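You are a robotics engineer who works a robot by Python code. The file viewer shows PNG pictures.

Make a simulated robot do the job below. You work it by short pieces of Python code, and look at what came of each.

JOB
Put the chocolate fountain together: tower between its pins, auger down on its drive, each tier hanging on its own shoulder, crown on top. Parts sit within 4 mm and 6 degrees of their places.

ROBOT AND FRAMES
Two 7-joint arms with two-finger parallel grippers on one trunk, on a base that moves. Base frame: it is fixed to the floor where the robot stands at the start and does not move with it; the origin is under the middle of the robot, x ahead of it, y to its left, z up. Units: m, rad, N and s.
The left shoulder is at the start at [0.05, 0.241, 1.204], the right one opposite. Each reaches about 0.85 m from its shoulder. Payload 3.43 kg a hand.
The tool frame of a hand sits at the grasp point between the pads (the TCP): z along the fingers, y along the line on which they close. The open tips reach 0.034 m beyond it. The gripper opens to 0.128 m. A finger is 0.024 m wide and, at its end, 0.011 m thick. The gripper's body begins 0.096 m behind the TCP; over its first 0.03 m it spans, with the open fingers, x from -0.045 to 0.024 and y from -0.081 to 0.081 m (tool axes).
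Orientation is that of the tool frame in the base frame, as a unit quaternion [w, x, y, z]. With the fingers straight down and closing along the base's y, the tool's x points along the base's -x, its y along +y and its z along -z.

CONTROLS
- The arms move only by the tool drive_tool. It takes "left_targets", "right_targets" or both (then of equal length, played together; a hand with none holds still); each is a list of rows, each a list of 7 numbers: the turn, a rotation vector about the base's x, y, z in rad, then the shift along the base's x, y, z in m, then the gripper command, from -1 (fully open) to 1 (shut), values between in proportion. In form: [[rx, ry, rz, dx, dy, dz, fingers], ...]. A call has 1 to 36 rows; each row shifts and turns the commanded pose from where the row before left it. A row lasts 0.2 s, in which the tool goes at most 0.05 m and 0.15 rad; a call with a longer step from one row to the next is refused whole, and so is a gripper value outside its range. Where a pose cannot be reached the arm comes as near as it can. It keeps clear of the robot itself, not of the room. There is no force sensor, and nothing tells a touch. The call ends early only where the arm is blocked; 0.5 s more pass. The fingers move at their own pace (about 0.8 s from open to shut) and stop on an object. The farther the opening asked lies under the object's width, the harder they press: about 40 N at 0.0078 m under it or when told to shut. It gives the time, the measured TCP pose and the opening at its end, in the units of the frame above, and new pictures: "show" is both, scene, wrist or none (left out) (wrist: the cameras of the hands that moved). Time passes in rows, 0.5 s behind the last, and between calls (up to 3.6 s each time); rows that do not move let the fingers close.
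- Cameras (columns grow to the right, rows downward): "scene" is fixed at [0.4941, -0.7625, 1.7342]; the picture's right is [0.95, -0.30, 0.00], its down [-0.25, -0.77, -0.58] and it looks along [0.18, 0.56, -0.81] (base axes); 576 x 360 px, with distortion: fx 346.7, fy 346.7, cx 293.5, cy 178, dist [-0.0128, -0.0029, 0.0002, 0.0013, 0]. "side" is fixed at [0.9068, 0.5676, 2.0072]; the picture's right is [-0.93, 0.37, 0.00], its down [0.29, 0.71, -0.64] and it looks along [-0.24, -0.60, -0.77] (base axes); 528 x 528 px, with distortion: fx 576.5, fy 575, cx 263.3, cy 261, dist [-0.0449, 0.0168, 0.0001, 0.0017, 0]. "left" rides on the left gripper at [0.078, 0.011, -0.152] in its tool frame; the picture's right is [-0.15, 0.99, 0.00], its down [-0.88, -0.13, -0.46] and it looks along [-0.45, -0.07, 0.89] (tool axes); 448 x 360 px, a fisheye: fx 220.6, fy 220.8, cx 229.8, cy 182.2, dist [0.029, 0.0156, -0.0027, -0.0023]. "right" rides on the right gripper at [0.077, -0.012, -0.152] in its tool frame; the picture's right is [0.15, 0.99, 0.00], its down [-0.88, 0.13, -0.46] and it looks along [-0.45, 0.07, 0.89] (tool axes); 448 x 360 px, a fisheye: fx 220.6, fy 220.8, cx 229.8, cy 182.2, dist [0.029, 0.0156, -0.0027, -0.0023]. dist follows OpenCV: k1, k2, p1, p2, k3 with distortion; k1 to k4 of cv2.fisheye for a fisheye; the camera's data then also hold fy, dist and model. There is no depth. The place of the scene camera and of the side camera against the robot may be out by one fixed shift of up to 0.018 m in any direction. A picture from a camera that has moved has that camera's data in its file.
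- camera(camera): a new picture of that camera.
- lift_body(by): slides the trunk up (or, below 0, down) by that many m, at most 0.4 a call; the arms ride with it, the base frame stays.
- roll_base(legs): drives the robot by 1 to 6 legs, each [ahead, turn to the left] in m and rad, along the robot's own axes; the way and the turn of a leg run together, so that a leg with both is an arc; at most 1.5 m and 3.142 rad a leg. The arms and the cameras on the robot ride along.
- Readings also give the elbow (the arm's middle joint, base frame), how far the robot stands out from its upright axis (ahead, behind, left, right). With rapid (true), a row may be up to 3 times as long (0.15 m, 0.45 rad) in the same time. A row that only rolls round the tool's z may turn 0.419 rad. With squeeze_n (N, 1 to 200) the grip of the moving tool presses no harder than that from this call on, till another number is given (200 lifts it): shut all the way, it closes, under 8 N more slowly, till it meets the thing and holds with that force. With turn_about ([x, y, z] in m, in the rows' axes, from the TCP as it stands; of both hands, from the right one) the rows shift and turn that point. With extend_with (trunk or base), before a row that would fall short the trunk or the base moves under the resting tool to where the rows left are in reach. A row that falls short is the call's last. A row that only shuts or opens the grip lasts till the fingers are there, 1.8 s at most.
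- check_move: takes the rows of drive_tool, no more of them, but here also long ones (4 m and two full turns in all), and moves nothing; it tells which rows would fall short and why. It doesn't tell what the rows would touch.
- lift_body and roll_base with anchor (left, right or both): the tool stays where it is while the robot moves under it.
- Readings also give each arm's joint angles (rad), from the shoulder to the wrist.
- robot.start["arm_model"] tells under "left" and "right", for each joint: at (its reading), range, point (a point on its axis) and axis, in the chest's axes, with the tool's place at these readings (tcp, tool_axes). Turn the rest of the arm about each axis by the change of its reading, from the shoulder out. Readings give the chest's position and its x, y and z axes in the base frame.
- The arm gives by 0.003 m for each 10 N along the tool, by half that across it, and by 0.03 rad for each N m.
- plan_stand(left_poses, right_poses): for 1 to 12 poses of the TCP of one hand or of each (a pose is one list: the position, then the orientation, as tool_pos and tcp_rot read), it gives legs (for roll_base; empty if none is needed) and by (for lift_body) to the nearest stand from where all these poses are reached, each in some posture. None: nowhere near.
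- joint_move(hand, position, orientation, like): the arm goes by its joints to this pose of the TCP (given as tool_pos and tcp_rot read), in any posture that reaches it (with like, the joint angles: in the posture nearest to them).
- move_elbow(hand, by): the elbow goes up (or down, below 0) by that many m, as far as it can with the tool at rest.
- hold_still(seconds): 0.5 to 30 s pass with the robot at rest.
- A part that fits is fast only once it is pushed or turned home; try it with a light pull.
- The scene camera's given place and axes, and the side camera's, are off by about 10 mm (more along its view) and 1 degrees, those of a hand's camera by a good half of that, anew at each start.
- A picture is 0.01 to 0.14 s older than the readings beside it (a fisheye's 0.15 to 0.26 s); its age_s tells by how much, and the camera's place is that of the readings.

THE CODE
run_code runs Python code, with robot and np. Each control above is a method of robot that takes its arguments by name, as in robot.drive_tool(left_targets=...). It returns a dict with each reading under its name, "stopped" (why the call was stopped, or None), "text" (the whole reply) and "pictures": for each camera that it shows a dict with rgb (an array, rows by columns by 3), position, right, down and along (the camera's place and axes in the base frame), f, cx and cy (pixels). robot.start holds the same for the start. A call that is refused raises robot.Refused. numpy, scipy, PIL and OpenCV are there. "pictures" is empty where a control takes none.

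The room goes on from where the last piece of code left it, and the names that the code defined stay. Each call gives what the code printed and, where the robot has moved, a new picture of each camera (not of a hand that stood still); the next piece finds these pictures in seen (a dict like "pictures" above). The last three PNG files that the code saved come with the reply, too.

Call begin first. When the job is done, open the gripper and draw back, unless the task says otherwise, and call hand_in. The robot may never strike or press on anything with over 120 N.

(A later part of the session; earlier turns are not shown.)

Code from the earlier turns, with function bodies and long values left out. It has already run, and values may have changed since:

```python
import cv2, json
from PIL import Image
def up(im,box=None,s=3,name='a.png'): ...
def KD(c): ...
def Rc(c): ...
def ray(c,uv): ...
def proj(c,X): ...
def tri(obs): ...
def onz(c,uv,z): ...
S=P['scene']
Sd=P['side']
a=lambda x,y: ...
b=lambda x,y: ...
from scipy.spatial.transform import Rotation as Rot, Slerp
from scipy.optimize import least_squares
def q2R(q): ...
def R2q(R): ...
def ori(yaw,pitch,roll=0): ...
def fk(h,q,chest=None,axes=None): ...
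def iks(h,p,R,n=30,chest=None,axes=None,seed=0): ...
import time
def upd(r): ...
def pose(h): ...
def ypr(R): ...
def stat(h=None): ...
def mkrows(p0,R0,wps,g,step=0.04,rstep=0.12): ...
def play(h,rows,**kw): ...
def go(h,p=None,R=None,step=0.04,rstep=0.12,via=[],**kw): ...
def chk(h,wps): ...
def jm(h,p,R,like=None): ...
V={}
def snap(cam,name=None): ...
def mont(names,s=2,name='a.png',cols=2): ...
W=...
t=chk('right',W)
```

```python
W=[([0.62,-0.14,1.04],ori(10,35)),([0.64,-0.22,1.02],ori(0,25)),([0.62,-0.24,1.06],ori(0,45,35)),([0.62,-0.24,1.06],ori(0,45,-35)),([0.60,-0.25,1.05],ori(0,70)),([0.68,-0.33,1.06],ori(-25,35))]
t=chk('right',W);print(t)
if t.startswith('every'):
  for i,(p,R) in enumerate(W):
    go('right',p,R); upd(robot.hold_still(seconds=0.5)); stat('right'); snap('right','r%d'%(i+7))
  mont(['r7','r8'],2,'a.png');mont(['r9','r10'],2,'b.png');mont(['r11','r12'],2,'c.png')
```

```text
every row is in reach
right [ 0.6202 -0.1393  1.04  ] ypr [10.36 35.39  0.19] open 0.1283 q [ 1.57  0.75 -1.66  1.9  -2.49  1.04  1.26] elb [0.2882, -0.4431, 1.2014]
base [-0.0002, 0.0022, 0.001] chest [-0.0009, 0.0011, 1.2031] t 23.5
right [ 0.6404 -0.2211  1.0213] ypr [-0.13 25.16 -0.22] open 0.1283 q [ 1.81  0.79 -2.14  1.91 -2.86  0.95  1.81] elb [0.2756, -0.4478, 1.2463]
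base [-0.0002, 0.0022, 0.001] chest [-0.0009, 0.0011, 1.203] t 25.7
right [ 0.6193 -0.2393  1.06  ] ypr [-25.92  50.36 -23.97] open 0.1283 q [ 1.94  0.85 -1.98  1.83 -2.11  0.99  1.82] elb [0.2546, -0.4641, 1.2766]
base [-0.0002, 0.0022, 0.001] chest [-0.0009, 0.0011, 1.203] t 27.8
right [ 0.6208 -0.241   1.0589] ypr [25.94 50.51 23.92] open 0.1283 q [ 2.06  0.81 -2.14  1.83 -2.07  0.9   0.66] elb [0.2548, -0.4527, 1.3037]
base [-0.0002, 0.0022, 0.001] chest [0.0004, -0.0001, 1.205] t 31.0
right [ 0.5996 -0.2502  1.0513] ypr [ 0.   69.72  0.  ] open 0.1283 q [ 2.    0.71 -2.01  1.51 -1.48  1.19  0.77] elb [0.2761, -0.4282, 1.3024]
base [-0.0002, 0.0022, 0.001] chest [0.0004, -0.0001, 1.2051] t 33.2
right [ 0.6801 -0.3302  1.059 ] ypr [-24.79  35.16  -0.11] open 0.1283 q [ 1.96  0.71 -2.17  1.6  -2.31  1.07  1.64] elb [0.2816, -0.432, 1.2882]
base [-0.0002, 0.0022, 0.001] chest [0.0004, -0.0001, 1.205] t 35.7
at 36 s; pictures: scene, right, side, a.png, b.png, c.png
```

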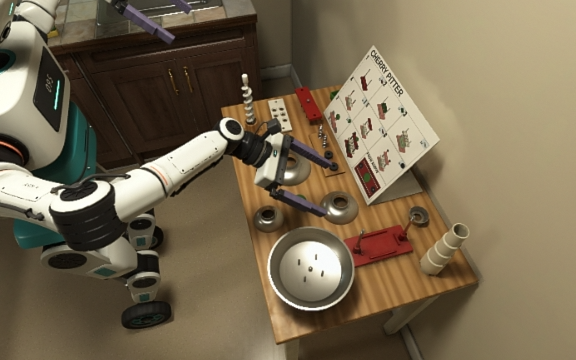

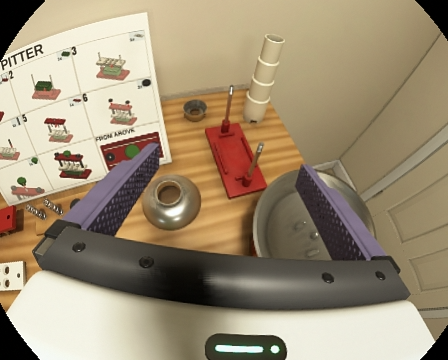

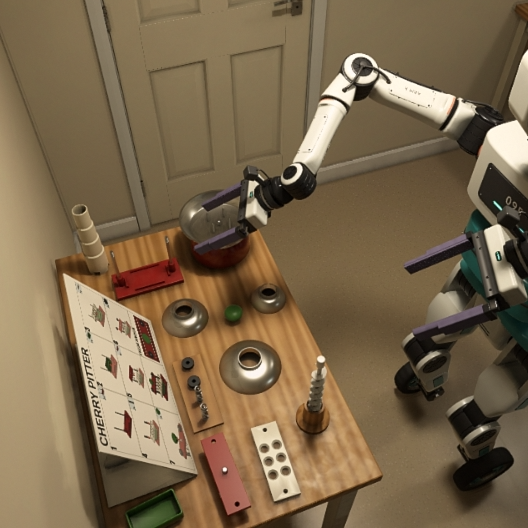

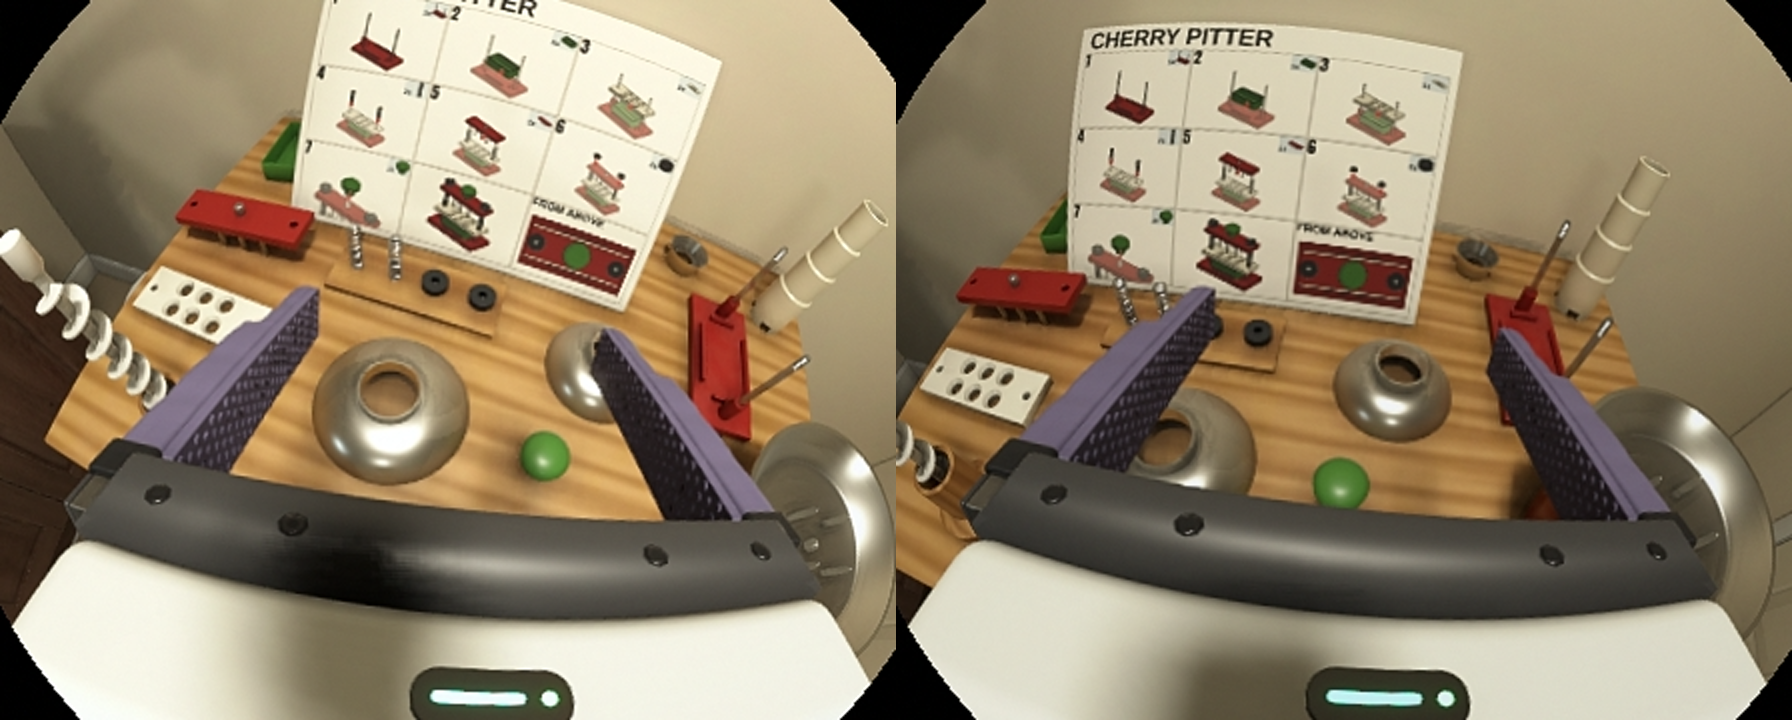

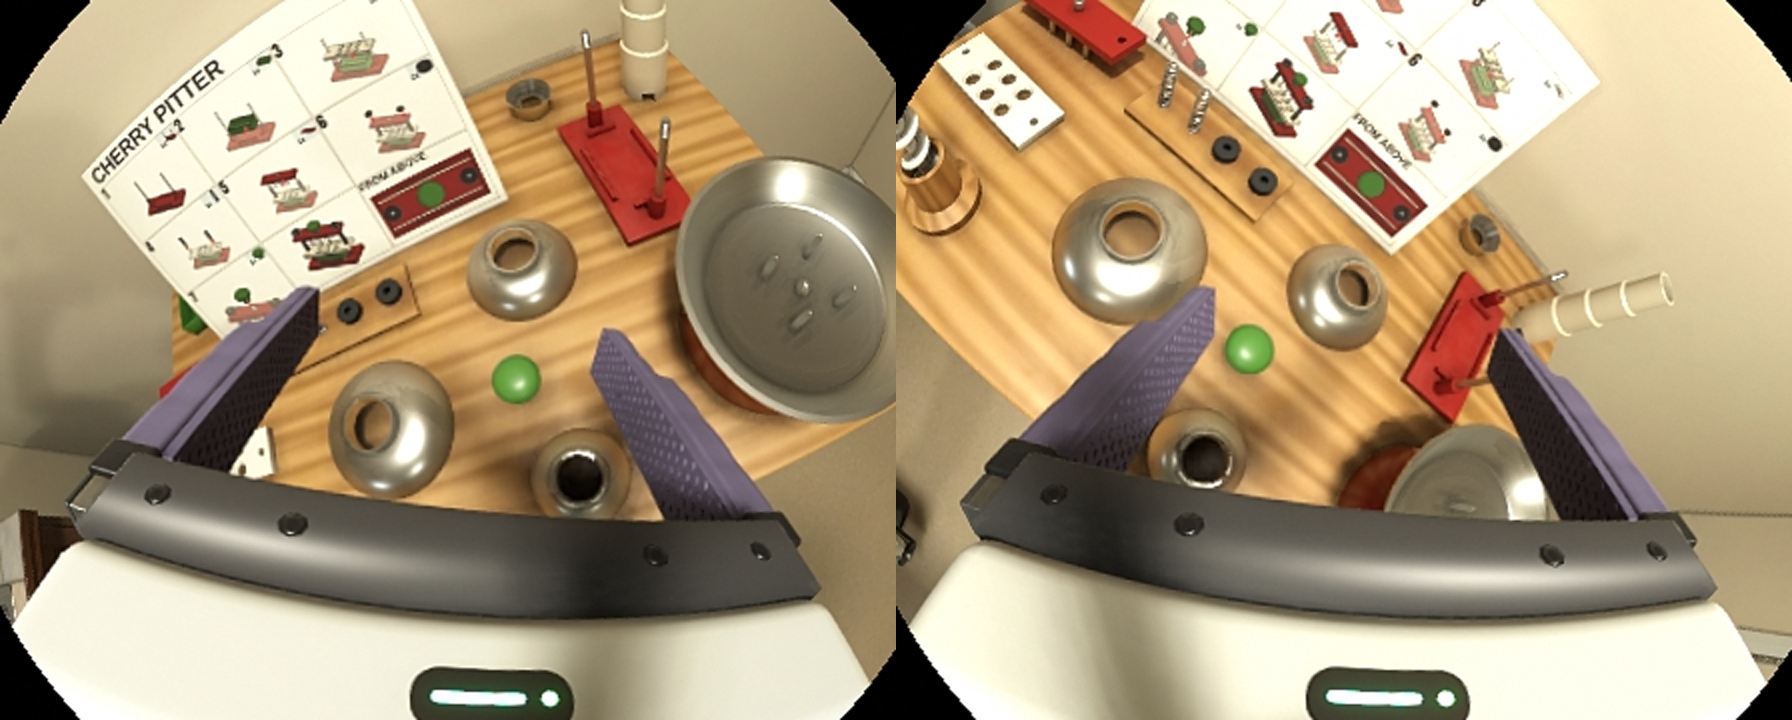

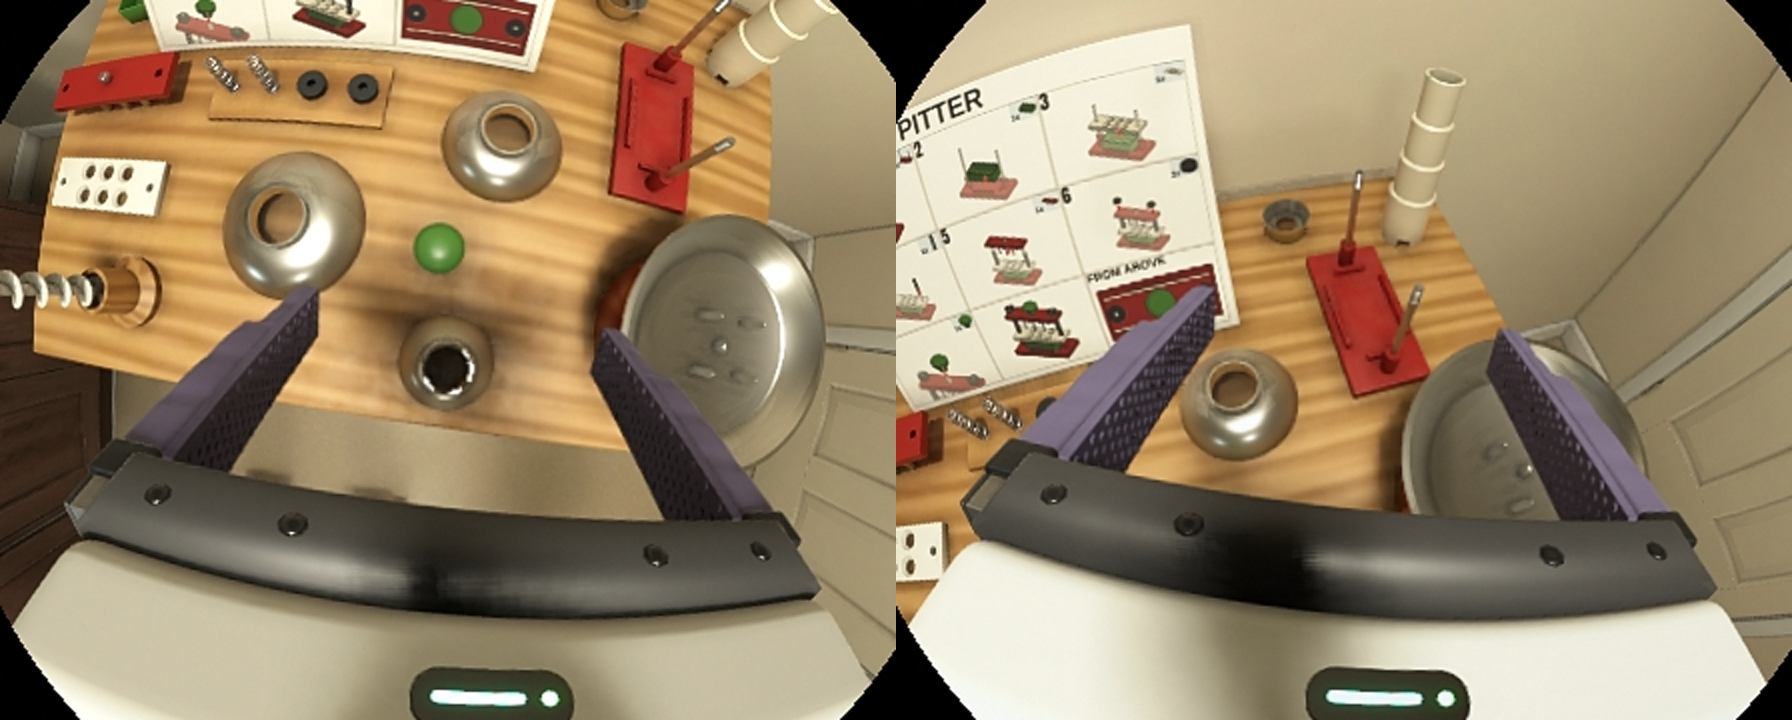

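```python
go('right',[0.52,-0.56,1.16],ori(0,40));stat('right');upd(robot.hold_still(seconds=0.5));snap('right','r13')
W=[([0.56,0.05,1.20],ori(-10,45)),([0.56,-0.08,1.15],ori(-30,45)),([0.56,-0.13,1.08],ori(-40,40)),([0.55,-0.13,1.10],ori(-30,45,30)),([0.55,-0.13,1.10],ori(-30,45,-30)),([0.53,-0.10,1.12],ori(-30,70)),([0.56,-0.18,1.10],ori(-65,40)),([0.50,-0.05,1.2],ori(-30,40))]
t=chk('left',W);print(t)
if t.startswith('every'):
  for i,(p,R) in enumerate(W):
    go('left',p,R); upd(robot.hold_still(seconds=0.5)); stat('left'); snap('left','l%d'%(i+2))
  mont(['l2','l3','l4','l5'],1.5,'a.png');mont(['l6','l7','l8','l9'],1.5,'b.png')
for k,c in V.items():
    print(k,c['tR'].T@(c['position']-c['tp']),Rot.from_matrix(c['tR'].T@Rc(c).T).as_rotvec())
```

```text
right [ 0.5194 -0.5582  1.1596] ypr [-0.04 39.84  0.36] open 0.1283 q [ 2.28  1.62 -1.92  1.66 -1.62  1.06  0.05] elb [0.0577, -0.5518, 1.2033]
base [-0.0002, 0.0022, 0.001] chest [0.0009, -0.0001, 1.2064] t 37.8
every row is in reach
left [0.5572 0.0487 1.1997] ypr [-10.2   44.93  -0.26] open 0.1283 q [ 1.94  0.47 -1.49  1.79 -1.91  1.43  1.18] elb [0.3144, 0.3609, 1.3109]
base [-0.0002, 0.0022, 0.001] chest [0.0007, -0.0001, 1.2065] t 40.0
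left [ 0.5613 -0.0799  1.1502] ypr [-30.05  45.23  -0.09] open 0.1283 q [ 1.83  0.23 -1.52  1.61 -1.93  1.18  0.96] elb [0.3484, 0.2905, 1.2825]
base [-0.0002, 0.0022, 0.001] chest [-0.0005, -0.0, 1.2023] t 41.7
left [ 0.5604 -0.1289  1.0813] ypr [-39.8   39.88   0.11] open 0.1283 q [ 1.67  0.19 -1.6   1.62 -2.15  0.95  0.96] elb [0.3569, 0.2834, 1.2367]
base [-0.0002, 0.0022, 0.001] chest [0.0005, 0.0, 1.2063] t 43.1
left [ 0.5494 -0.1302  1.0989] ypr [-52.69  49.13 -20.5 ] open 0.1283 q [ 1.82  0.09 -1.66  1.56 -2.02  1.08  0.6 ] elb [0.352, 0.2499, 1.2792]
base [-0.0002, 0.0022, 0.001] chest [0.0005, 0.0, 1.2063] t 44.9
left [ 0.5515 -0.132   1.1002] ypr [-7.5  49.21 20.65] open 0.1283 q [ 1.69  0.08 -1.51  1.55 -2.12  1.21  1.58] elb [0.3553, 0.2455, 1.2419]
base [-0.0002, 0.0022, 0.001] chest [0.0007, -0.0007, 1.2039] t 47.6
left [ 0.5298 -0.0994  1.1203] ypr [-30.16  69.8    0.16] open 0.1283 q [ 1.81 -0.02 -1.44  1.2  -1.62  1.5   0.72] elb [0.3498, 0.2137, 1.2786]
base [-0.0002, 0.0022, 0.001] chest [0.0007, -0.0007, 1.2039] t 49.7
left [ 0.5601 -0.1801  1.0994] ypr [-64.78  39.93   0.06] open 0.1283 q [ 1.53  0.1  -1.36  1.33 -1.74  0.89  0.11] elb [0.361, 0.2555, 1.1978]
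base [-0.0002, 0.0022, 0.001] chest [0.0007, -0.0007, 1.2039] t 52.0
left [ 0.499  -0.0486  1.2022] ypr [-30.09  40.3   -0.14] open 0.1283 q [ 1.83  0.36 -1.34  1.9  -1.99  1.36  1.08] elb [0.3383, 0.3343, 1.2858]
base [-0.0002, 0.0022, 0.001] chest [0.0003, 0.0004, 1.2045] t 54.1
r1 [ 0.0755 -0.01   -0.1536] [-0.3925 -0.3364  1.3946]
l1 [ 0.0776  0.011  -0.1523] [-0.349  -0.4027  1.6841]
r2 [ 0.0766 -0.0118 -0.1521] [-0.391  -0.3335  1.3945]
r3 [ 0.0768 -0.0112 -0.154 ] [-0.3918 -0.3352  1.3952]
r4 [ 0.0768 -0.0093 -0.1532] [-0.3888 -0.3379  1.3933]
r5 [ 0.0763 -0.0104 -0.1535] [-0.3896 -0.3382  1.395 ]
r6 [ 0.0778 -0.0111 -0.1532] [-0.3884 -0.3386  1.3935]
r7 [ 0.077  -0.0095 -0.1534] [-0.3892 -0.3381  1.3941]
r8 [ 0.0762 -0.0116 -0.1527] [-0.3884 -0.3357  1.3944]
r9 [ 0.0765 -0.0106 -0.1526] [-0.3895 -0.3339  1.3972]
r10 [ 0.0758 -0.0116 -0.1552] [-0.3884 -0.3354  1.397 ]
r11 [ 0.0766 -0.01   -0.1526] [-0.3903 -0.3352  1.3962]
r12 [ 0.078  -0.0092 -0.1543] [-0.3898 -0.3359  1.3948]
r13 [ 0.0755 -0.0109 -0.1545] [-0.3925 -0.3339  1.3981]
l2 [ 0.0796  0.0107 -0.153 ] [-0.3532 -0.4079  1.683 ]
l3 [ 0.0759  0.0113 -0.1523] [-0.3508 -0.4063  1.6838]
l4 [ 0.0761  0.0114 -0.1525] [-0.3528 -0.4075  1.6798]
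l5 [ 0.0771  0.0111 -0.1524] [-0.3505 -0.4053  1.6809]
l6 [ 0.0772  0.0099 -0.1523] [-0.3487 -0.4037  1.6841]
l7 [ 0.077   0.0111 -0.1514] [-0.3505 -0.4068  1.6835]
l8 [ 0.0767  0.012  -0.1545] [-0.3498 -0.4086  1.6802]
l9 [ 0.0777  0.011  -0.1523] [-0.3511 -0.4056  1.6808]
at 54 s; pictures: scene, right, left, side, a.png, b.png
```

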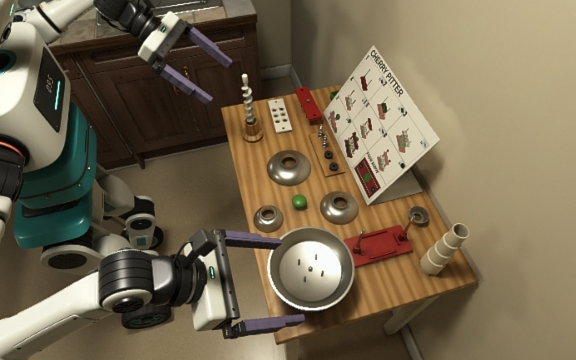

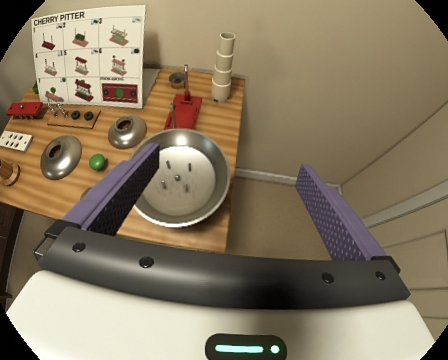

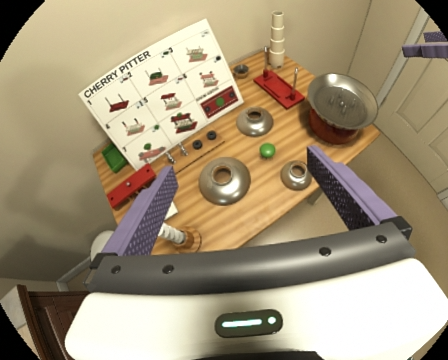

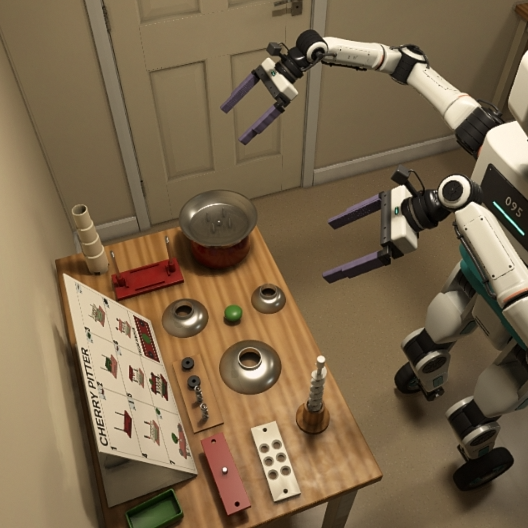

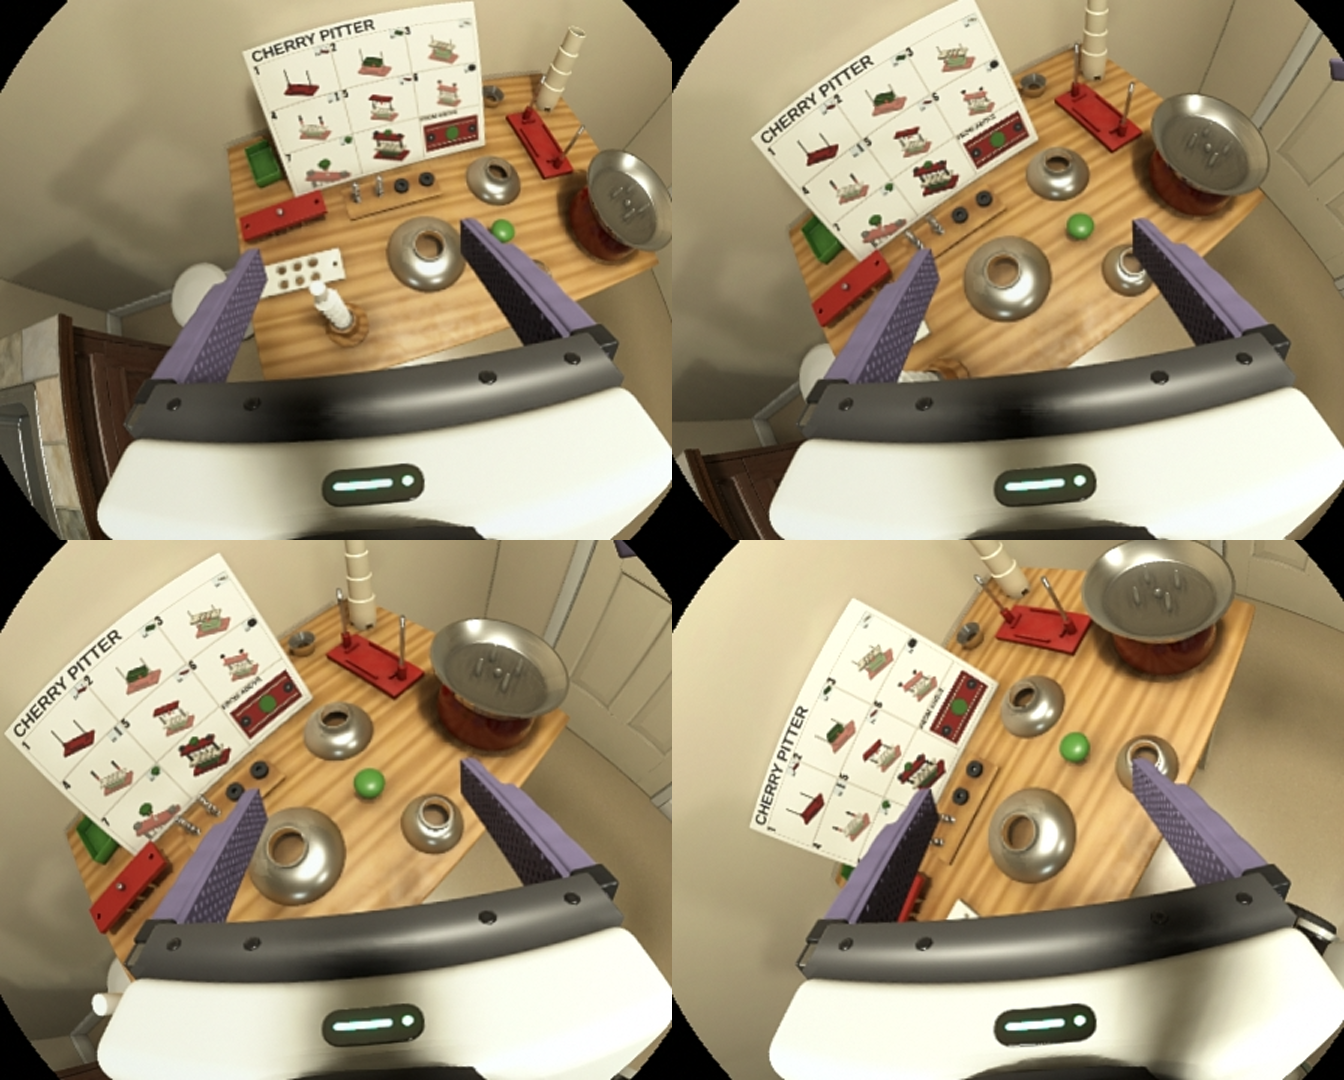

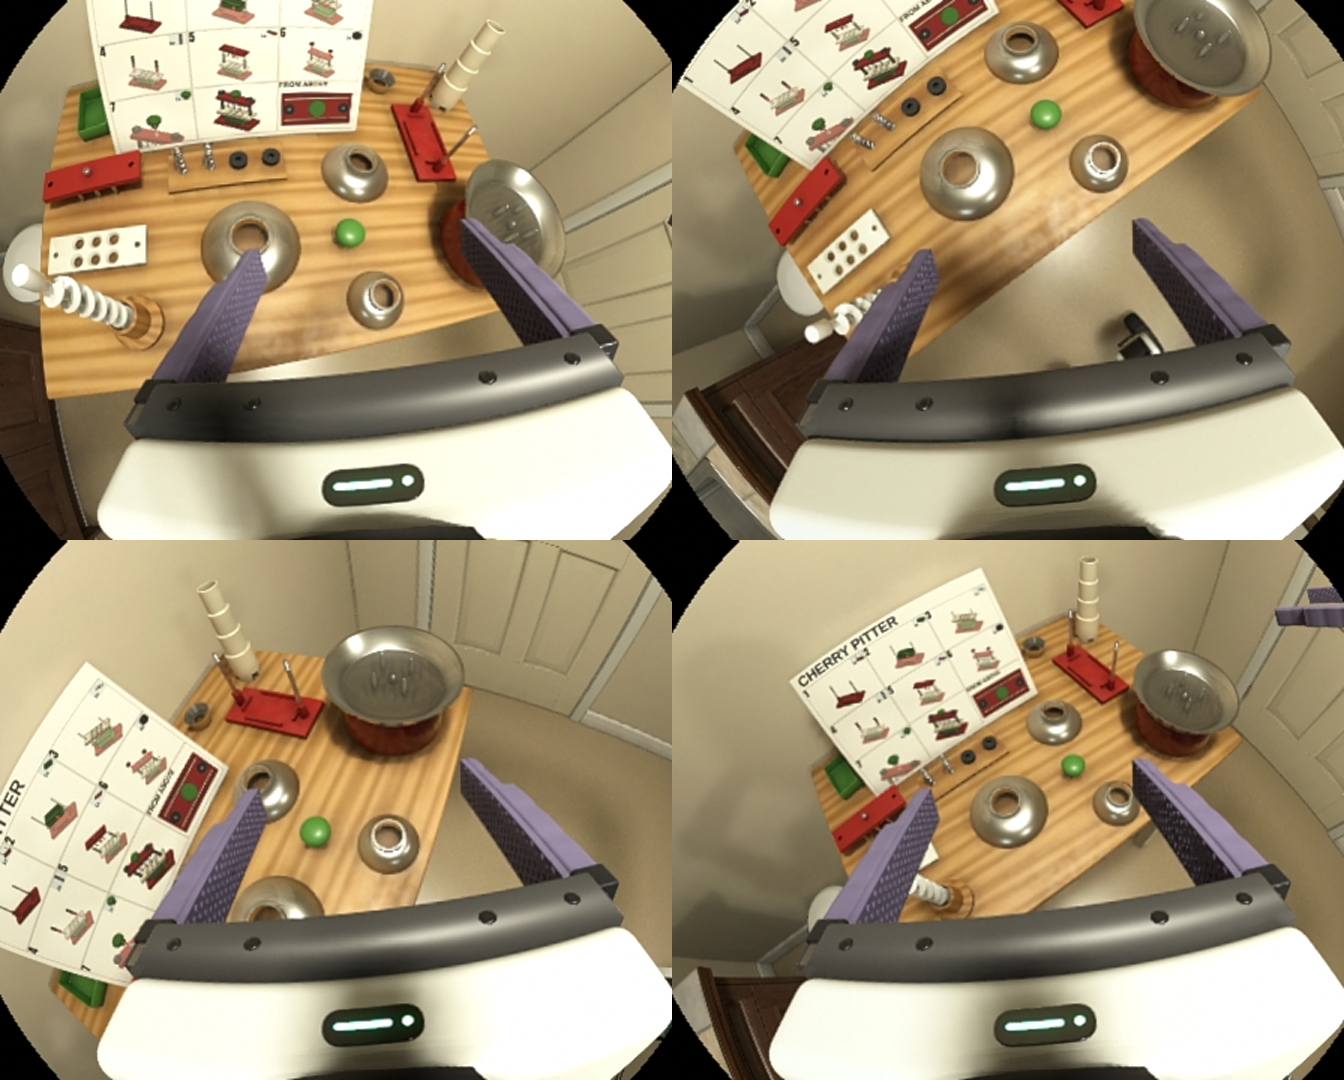

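```python
S['cam']='scene';Sd['cam']='side';V['S']=S;V['Sd']=Sd
def px(x,y,s=2,ox=0,oy=0): return ((x-ox+.5)/s-.5,(y-oy+.5)/s-.5)
TL=tri([(V['r8'],px(1083,30,2,896)),(V['l2'],px(243,50,1.5)),(V['l3'],px(752,137,1.5,672)),(V['r9'],px(82,176))]);print(TL)
TR=tri([(V['r8'],px(1462,52,2,896)),(V['r7'],px(721,62)),(V['l2'],px(473,2,1.5)),(V['r12'],px(1190,25,2,896))]);print(TR)
BR=tri([(V['r8'],px(1417,323,2,896)),(V['r7'],px(625,311)),(V['l2'],px(484,146,1.5)),(V['l3'],px(1040,142,1.5,672)),(V['r9'],px(508,199))]);print(BR)
o=TL[0];e1=TR[0]-o;Wd=np.linalg.norm(e1);e1/=Wd;e2=BR[0]-TR[0];e2-=e1*(e1@e2);Ht=np.linalg.norm(e2);e2/=Ht
print(Wd,Ht,np.cross(e1,e2))
# masks of the gripper
def gmask(names):
    st=np.stack([V[n]['rgb'].astype(np.float32) for n in names])
    return st
MASK={}
m=np.full((360,448),255,np.uint8)
cv2.fillPoly(m,[np.array([(0,235),(45,222),(118,158),(152,140),(163,142),(163,170),(116,232),(320,255),(292,188),(297,162),(308,162),(345,188),(385,252),(448,255),(448,360),(0,360)])],0)
yy,xx=np.mgrid[:360,:448];m[np.hypot(xx-229.8,yy-182.2)>245]=0;MASK['right']=m
m=np.full((360,448),255,np.uint8)
cv2.fillPoly(m,[np.array([(0,255),(92,252),(135,190),(163,163),(175,163),(181,188),(150,252),(352,222),(304,170),(304,143),(318,143),(350,160),(405,213),(448,215),(448,360),(0,360)])],0)
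m[np.hypot(xx-229.8,yy-182.2)>245]=0;MASK['left']=m
def rect(c,o,e1,e2,w,h,res,mask=False):
    u,v=np.meshgrid(np.arange(w)*res,np.arange(h)*res)
    X=o+u.reshape(-1,1)*e1+v.reshape(-1,1)*e2
    uv=proj(c,X).astype(np.float32)
    im=cv2.remap(c['rgb'],uv[:,0].reshape(h,w),uv[:,1].reshape(h,w),cv2.INTER_CUBIC)
    if mask:
        mm=MASK.get(c['cam'],np.full(c['rgb'].shape[:2],255,np.uint8))
        return im,cv2.remap(mm,uv[:,0].reshape(h,w),uv[:,1].reshape(h,w),cv2.INTER_NEAREST)
    return im
ims=[rect(V[n],o,e1,e2,460,340,0.001) for n in ['r8','r7','l3','l4','S','Sd']]
Image.fromarray(np.vstack([np.hstack(ims[:3]),np.hstack(ims[3:])])).save('a.png')
ims=[rect(V[n],np.array([1.1,0.3,0.825]),np.array([0,-1.,0]),np.array([-1.,0,0]),920,620,0.001) for n in ['r11','l6','S','Sd']]
Image.fromarray(np.vstack([np.hstack(ims[:2]),np.hstack(ims[2:])])).save('b.png')
```

```text
(array([1.0035, 0.0998, 1.0713]), [array([1.4, 0.1]), array([1.2, 1.1]), array([-3. , -2.1]), array([0.5, 2.3])])
(array([ 1.0096, -0.3001,  1.0714]), [array([ 1. , -0.1]), array([1.2, 0.1]), array([-0.7, -0.5]), array([-1.4,  1.7])])
(array([ 0.8545, -0.297 ,  0.827 ]), [array([-0.3,  1. ]), array([0.8, 1.5]), array([0.5, 0.7]), array([-2.4, -3.2]), array([-0.3,  2.1])])
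0.3999758561425709 0.28935856520564246 [ 0.8443  0.013  -0.5358]
at 54 s; pictures: a.png, b.png
```

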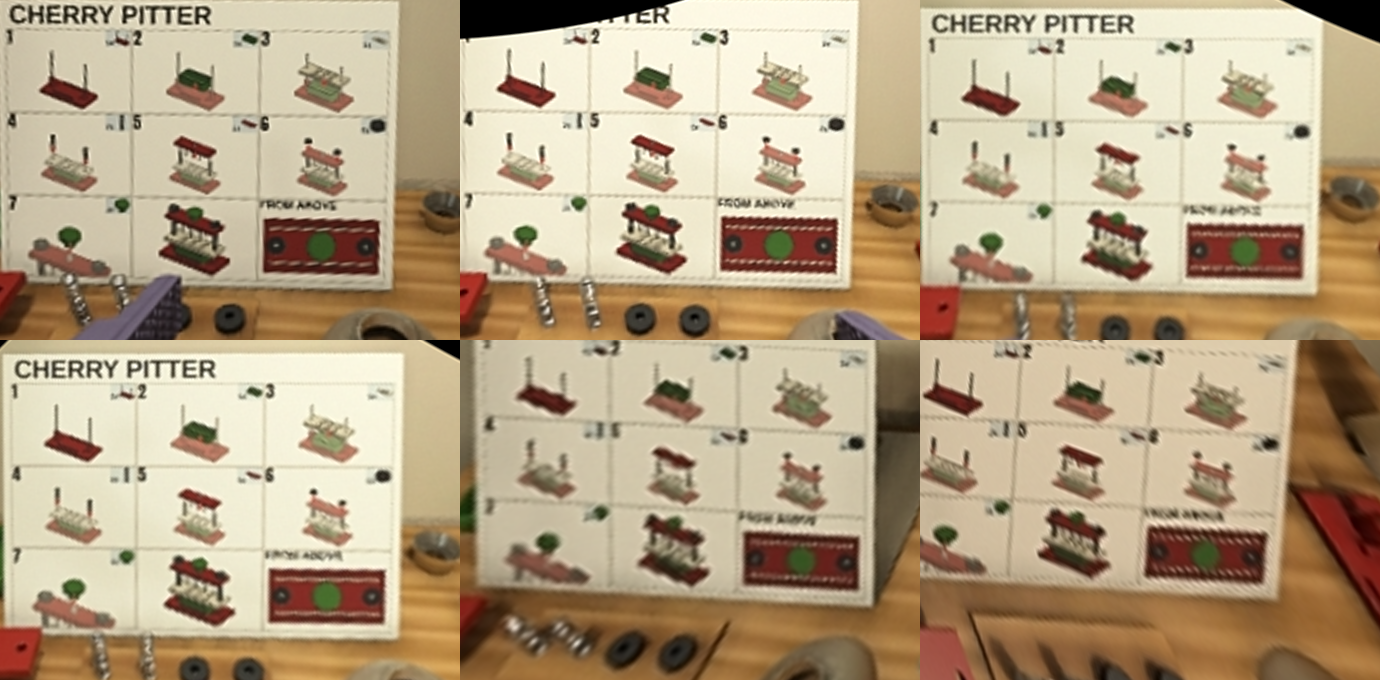

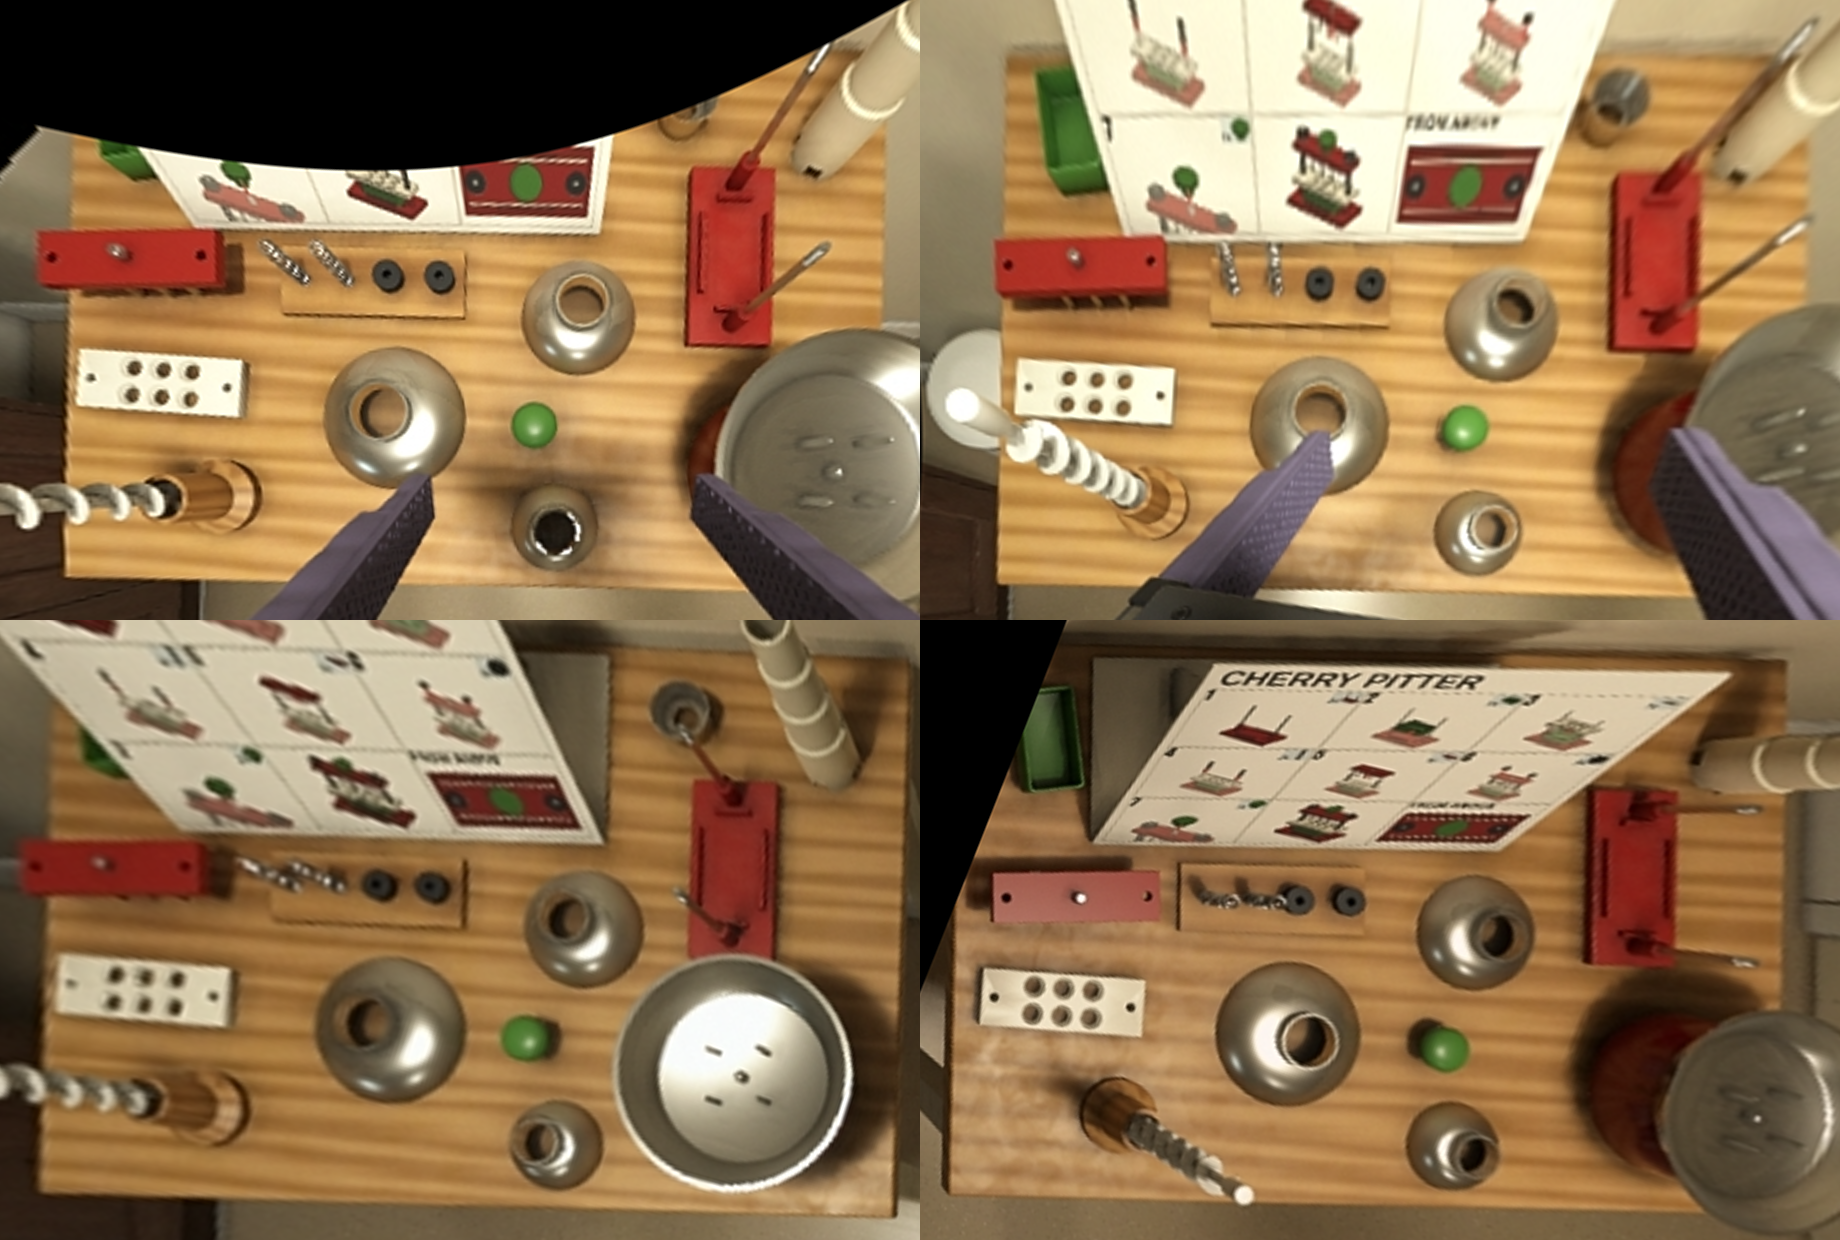

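```python
import copy
from scipy.sparse import lil_matrix
LM=[]
def addlm(X,a1,a2,ref,hs=18):
    LM.append(dict(X=np.array(X,float),a1=np.array(a1,float),a2=np.array(a2,float),ref=ref,uv=proj(V[ref],np.array(X,float)),hs=hs))
for u,v in [(30,20),(95,18),(150,18),(200,18),(68,88),(196,88),(325,85),(130,42),(255,42),(375,42),(68,172),(196,162),(320,168),(125,124),(255,124),(375,126),(70,245),(122,208),(192,240),(285,210),(278,246),(321,246),(368,246)]:
    addlm(o+u*.001*e1+v*.001*e2,e1,e2,'r8',22)
t1=np.array([0,-1.,0]);t2=np.array([-1.,0,0])
def tl(x,y,ref,z=0.825,hs=18):
    X=np.array([1.1-y*.001,0.3-x*.001,0.825]);X=onz(V[ref],proj(V[ref],X),z);addlm(X,t1,t2,ref,hs)
for x,y,z,hs in [(388,275,.835,20),(439,277,.835,20),(534,424,.835,28),(91,378,.83,14),(227,387,.83,14),(134,382,.83,22),(191,386,.83,22),(685,345,.825,16),(770,346,.825,16),(692,169,.825,16),(464,317,.82,14),(282,315,.82,14),(66,577,.815,18),(58,256,.86,14),(201,256,.86,14)]:
    tl(x,y,'r11',z,hs)
def gray(im): return im.astype(np.float32)
def match(c,l,sr=14,C=None):
    C=C or V
    hs=l['hs'];res=0.001;cr=C[l['ref']]
    n=np.cross(l['a1'],l['a2']);d=ray(cr,l['uv']);Xr=cr['position']+d*((l['X']-cr['position'])@n)/(d@n)
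    if (l['X']-c['position'])@c['along']<0.05: return None
    T=rect(cr,Xr-hs*res*(l['a1']+l['a2']),l['a1'],l['a2'],2*hs+1,2*hs+1,res)
    I,mk=rect(c,l['X']-(hs+sr)*res*(l['a1']+l['a2']),l['a1'],l['a2'],2*(hs+sr)+1,2*(hs+sr)+1,res,True)
    T=cv2.GaussianBlur(gray(T),(0,0),1.0);I=cv2.GaussianBlur(gray(I),(0,0),1.0)
    M=cv2.matchTemplate(I,T,cv2.TM_CCOEFF_NORMED);_,mx,_,(i,j)=cv2.minMaxLoc(M)
    if mx<0.8 or not(0<i<2*sr and 0<j<2*sr) or mk[j:j+2*hs+1,i:i+2*hs+1].min()==0: return None
    di=.5*(M[j,i-1]-M[j,i+1])/(M[j,i-1]-2*M[j,i]+M[j,i+1]);dj=.5*(M[j-1,i]-M[j+1,i])/(M[j-1,i]-2*M[j,i]+M[j+1,i])
    return proj(c,l['X']+(i+di-sr)*res*l['a1']+(j+dj-sr)*res*l['a2'])
CAL={k:np.zeros(6) for k in ['left','right','scene','side']}
def corr(c,x):
    d=dict(c);R=Rc(c).T
    U,_,Wt=np.linalg.svd(R);R=U@Wt
    d['position']=np.array(c['position'])+R@x[3:];R=R@Rot.from_rotvec(x[:3]).as_matrix()
    d['right'],d['down'],d['along']=R.T
    return d
def BA(names,sr,C,sp=0.0007,sa=0.0015):
    obs=[]
    for li,l in enumerate(LM):
        for vi,n in enumerate(names):
            uv=l['uv'] if n==l['ref'] else match(C[n],l,sr if V[n]['cam'] in('left','right') else sr*2,C)
            if uv is not None: obs.append((li,vi,*uv))
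    obs=np.array(obs);li=obs[:,0].astype(int);vi=obs[:,1].astype(int);nl=len(LM);nv=len(names);cams=list(CAL)
    def f(x):
        cal=x[:24].reshape(4,6);dv=x[24:24+6*nv].reshape(nv,6);X=x[24+6*nv:].reshape(-1,3);r=np.zeros((len(obs),2))
        for k,n in enumerate(names):
            s=vi==k
            if s.any(): r[s]=proj(corr(V[n],cal[cams.index(V[n]['cam'])]+dv[k]),X[li[s]])-obs[s,2:]
        r=r/0.3;r=r/np.sqrt(1+(r**2).sum(1,keepdims=True)/9)**.9
        return np.r_[r.ravel(),(dv/np.array([sa]*3+[sp]*3)).ravel(),(cal/np.array([.015]*3+[.01]*3)).ravel(),((X-X0)/.05).ravel()]
    X0=np.array([l['X'] for l in LM])
    x0=np.r_[np.concatenate([CAL[k] for k in cams]),np.zeros(6*nv),X0.ravel()]
    s=least_squares(f,x0,x_scale=0.001,max_nfev=25)
    x=s.x;cov=np.linalg.inv(s.jac.T@s.jac)
    for i,k in enumerate(cams): CAL[k]=x[6*i:6*i+6];print(k,CAL[k]*1000,'+-',np.round(np.sqrt(np.diag(cov)[6*i:6*i+6])*1000,1))
    dv=x[24:24+6*nv].reshape(nv,6)
    for l,X in zip(LM,x[24+6*nv:].reshape(-1,3)): l['X']=X
    print('obs',len(obs),'median px',np.median(np.abs(s.fun[:2*len(obs)]))*.3,'dv rms',dv.std(0)*1000,np.bincount(vi))
    return {n:corr(V[n],CAL[V[n]['cam']]+dv[k]) for k,n in enumerate(names)}
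names=list(V);t0=time.time()
C=BA(names,16,V);print(time.time()-t0)
C=BA(names,8,C);print(time.time()-t0)
for l in LM[23:]: print(l['X'])
```

```text
left [ -4.5926 -12.9622   6.692   -5.9119  -0.2983  -8.2646] +- [1.8 1.5 1.7 1.  1.1 1.1]
right [-0.5418  0.4212  0.6705 -0.0046  0.1786  4.4218] +- [1.5 1.2 1.5 0.8 0.8 1. ]
scene [-16.5921  -3.372   -9.0791  -2.8564  -6.6774   6.2339] +- [3.4 3.3 2.9 3.6 3.8 2.3]
side [  3.4923  -1.0994   2.3547  -0.9885  -0.8187 -15.9754] +- [2.8 3.  2.7 3.8 3.1 2.6]
obs 555 median px 0.040299656441294456 dv rms [1.1346 0.7469 1.1923 0.3384 0.4033 0.3333] [30 30 17 18 12 26 27 28 31 27 23 16 17 30 33 27 23 13 27 12 14 28 27 19]
41.36717247962952
left [ -4.4548 -13.1203   6.6298  -6.0407  -0.2349  -7.8048] +- [1.6 1.4 1.6 0.9 1.  1.1]
right [-0.8799  0.6141  0.8185 -0.2212 -0.0129  4.5957] +- [1.4 1.2 1.4 0.8 0.7 1. ]
scene [-17.3522  -3.7607  -8.4437  -2.344   -7.543    6.1739] +- [3.1 3.1 2.7 3.3 3.4 2.2]
side [  2.3599  -2.9286   2.5493   1.1995  -1.7151 -15.4518] +- [2.5 2.7 2.5 3.2 2.8 2.5]
obs 621 median px 0.03866178901700797 dv rms [1.1237 0.7833 1.2503 0.3399 0.4113 0.3473] [30 32 19 21 13 26 27 28 31 27 23 16 17 31 33 32 29 26 28 20 18 31 33 30]
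69.13882565498352
[ 0.8261 -0.0848  0.8153]
[ 0.824  -0.1368  0.8155]
[ 0.6751 -0.2328  0.8175]
[0.7234 0.2211 0.8102]
[0.7139 0.0817 0.8105]
[0.7196 0.1795 0.8082]
[0.7153 0.1202 0.8087]
[ 0.7583 -0.3897  0.8051]
[ 0.7558 -0.4743  0.8104]
[ 0.9403 -0.3964  0.806 ]
[ 0.7893 -0.1588  0.8016]
[0.7905 0.0302 0.8031]
[0.5161 0.2634 0.7973]
[0.8291 0.2134 0.8443]
[0.8283 0.0786 0.8452]
at 54 s; pictures: none, as the robot has not moved
```

```python
from scipy.ndimage import map_coordinates
def cal(c): return corr(c,CAL[c['cam']])
def look(cam,name):
    c=snap(cam,name);C[name]=cal(c);return C[name]
def circ(cx,cy,cz,r,n=72,a0=0,a1=360):
    a=np.radians(np.linspace(a0,a1,n));return np.c_[cx+r*np.cos(a),cy+r*np.sin(a),np.full(n,cz)]
def crop(c,X,half=0.07,size=440,curves=[],pts=[],lab=None):
    # virtual upright pinhole view aimed at X
    X=np.array(X,float);d=X-c['position'];D=np.linalg.norm(d);d=d/D
    rt=np.cross(d,[0,0,1.]);rt/=np.linalg.norm(rt);dn=np.cross(d,rt);res=2*half/size
    o=X-(rt+dn)*half
    im=np.ascontiguousarray(rect(c,o,rt,dn,size,size,res))
    def pp(Y):
        Y=np.array(Y,float).reshape(-1,3)-c['position'];Y=Y*(D/(Y@d))[:,None]+c['position']-o
        return np.c_[Y@rt,Y@dn]/res
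    for k,cv in enumerate(curves):
        for q in pp(cv): cv2.circle(im,tuple(int(round(t)) for t in q),1,[(255,0,0),(0,255,0),(0,128,255),(255,0,255),(0,255,255)][k%5],-1)
    for q in pts: cv2.drawMarker(im,tuple(int(round(t)) for t in pp(q)[0]),(255,0,0),cv2.MARKER_CROSS,7,1)
    if lab: cv2.putText(im,lab,(4,16),0,0.55,(0,0,255),2)
    VC[lab]=dict(c=c,o=o,rt=rt,dn=dn,res=res)
    return im
VC={}
def vpx(lab,x,y):
    v=VC[lab];return (v['c'],proj(v['c'],v['o']+x*v['res']*v['rt']+y*v['res']*v['dn']))
def sheet(ims,name='a.png',cols=4):
    ims=list(ims)
    while len(ims)%cols and len(ims)>cols: ims.append(np.zeros_like(ims[0]))
    Image.fromarray(np.vstack([np.hstack(ims[i:i+cols]) for i in range(0,len(ims),cols)])).save(name)
def fitcirc(views,x0,fix=(),sr=3,iters=4,arc=None,verbose=True,mask=True):
    x=np.array(x0,float);free=[i for i in range(4) if i not in fix]
    for it in range(iters):
        data=[];w=sr if it<iters-2 else min(sr,1.5)
        for n in views:
            c=C[n];a0,a1=(0,355)
            if arc is not None:
                b=np.degrees(np.arctan2(c['position'][1]-x[1],c['position'][0]-x[0]));a0,a1=b+arc[0],b+arc[1]
            uv=proj(c,circ(*x,72,a0,a1));tg=proj(c,circ(*x,72,a0+.5,a1+.5))-uv;nr=np.c_[tg[:,1],-tg[:,0]];nr/=np.linalg.norm(nr,axis=1,keepdims=True)
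            s=np.arange(-w-.5,w+.51,.1);Q=uv[:,None]+s[None,:,None]*nr[:,None]
            im=c['rgb'].astype(float)
            I=np.stack([map_coordinates(im[...,k],[Q[...,1],Q[...,0]],order=3,mode='nearest') for k in range(3)],-1)
            g=np.linalg.norm(I[:,10:]-I[:,:-10],axis=2);j=g.argmax(1)
            H,Wd=im.shape[:2];ok=(uv[:,0]>3)&(uv[:,0]<Wd-4)&(uv[:,1]>3)&(uv[:,1]<H-4)&(j>0)&(j<g.shape[1]-1)&(g.max(1)>12)
            if mask and c['cam'] in MASK: ok&=MASK[c['cam']][np.clip(uv[:,1],0,H-1).astype(int),np.clip(uv[:,0],0,Wd-1).astype(int)]>0
            data.append((c,a0,a1,ok,uv+s[j+5][:,None]*nr,nr))
        def f(y):
            z=x.copy();z[free]=y
            return np.concatenate([((proj(c,circ(*z,72,a0,a1))-q)*nr).sum(1)[ok] for c,a0,a1,ok,q,nr in data])
        s_=least_squares(f,x[free],loss='cauchy',f_scale=.3,x_scale=.001);x[free]=s_.x
    if verbose: print(x,'n',len(s_.fun),'med',np.round(np.median(np.abs(s_.fun)),2))
    return x
ZT=0.798
def init(x,y,z,ref='r11'): return onz(C[ref],proj(V[ref],np.array([1.1-y*.001,0.3-x*.001,0.825])),z)
vs=['r2','r3','r5','r6','r7','r8','r9','r10','r11','l3','l4','l5','l6','l7','l8']
TB=fitcirc(vs,[*init(395,418,ZT),0.075]);TM=fitcirc(vs,[*init(579,318,ZT),0.06]);TS=fitcirc(vs,[*init(554,528,ZT),0.046])
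RIM=fitcirc(['r1','r2','r3','r4','r9','r11','l3','l4','l5','l8'],[0.625,-0.468,0.93,0.112],sr=5,iters=6)
sheet([crop(C[n],[*T[:2],0.82],0.085,440,[circ(*T)],lab=n) for T,ns in [(TB,['r3','r2','l8','r1']),(TM,['r8','r3','l4','r12']),(TS,['l4','l8','r11','r9'])] for n in ns])
sheet([crop(C[n],[*RIM[:2],0.90],0.14,440,[circ(*RIM)],lab=n) for n in ['r2','r4','r9','l8']],'b.png')
```

```text
[ 0.6843 -0.0855  0.7994  0.075 ] n 859 med 0.1
[ 0.7893 -0.2788  0.7996  0.0603] n 944 med 0.2
[ 0.569  -0.2537  0.7995  0.046 ] n 574 med 0.11
[ 0.6249 -0.4729  0.9241  0.1055] n 465 med 0.23
at 54 s; pictures: a.png, b.png
```

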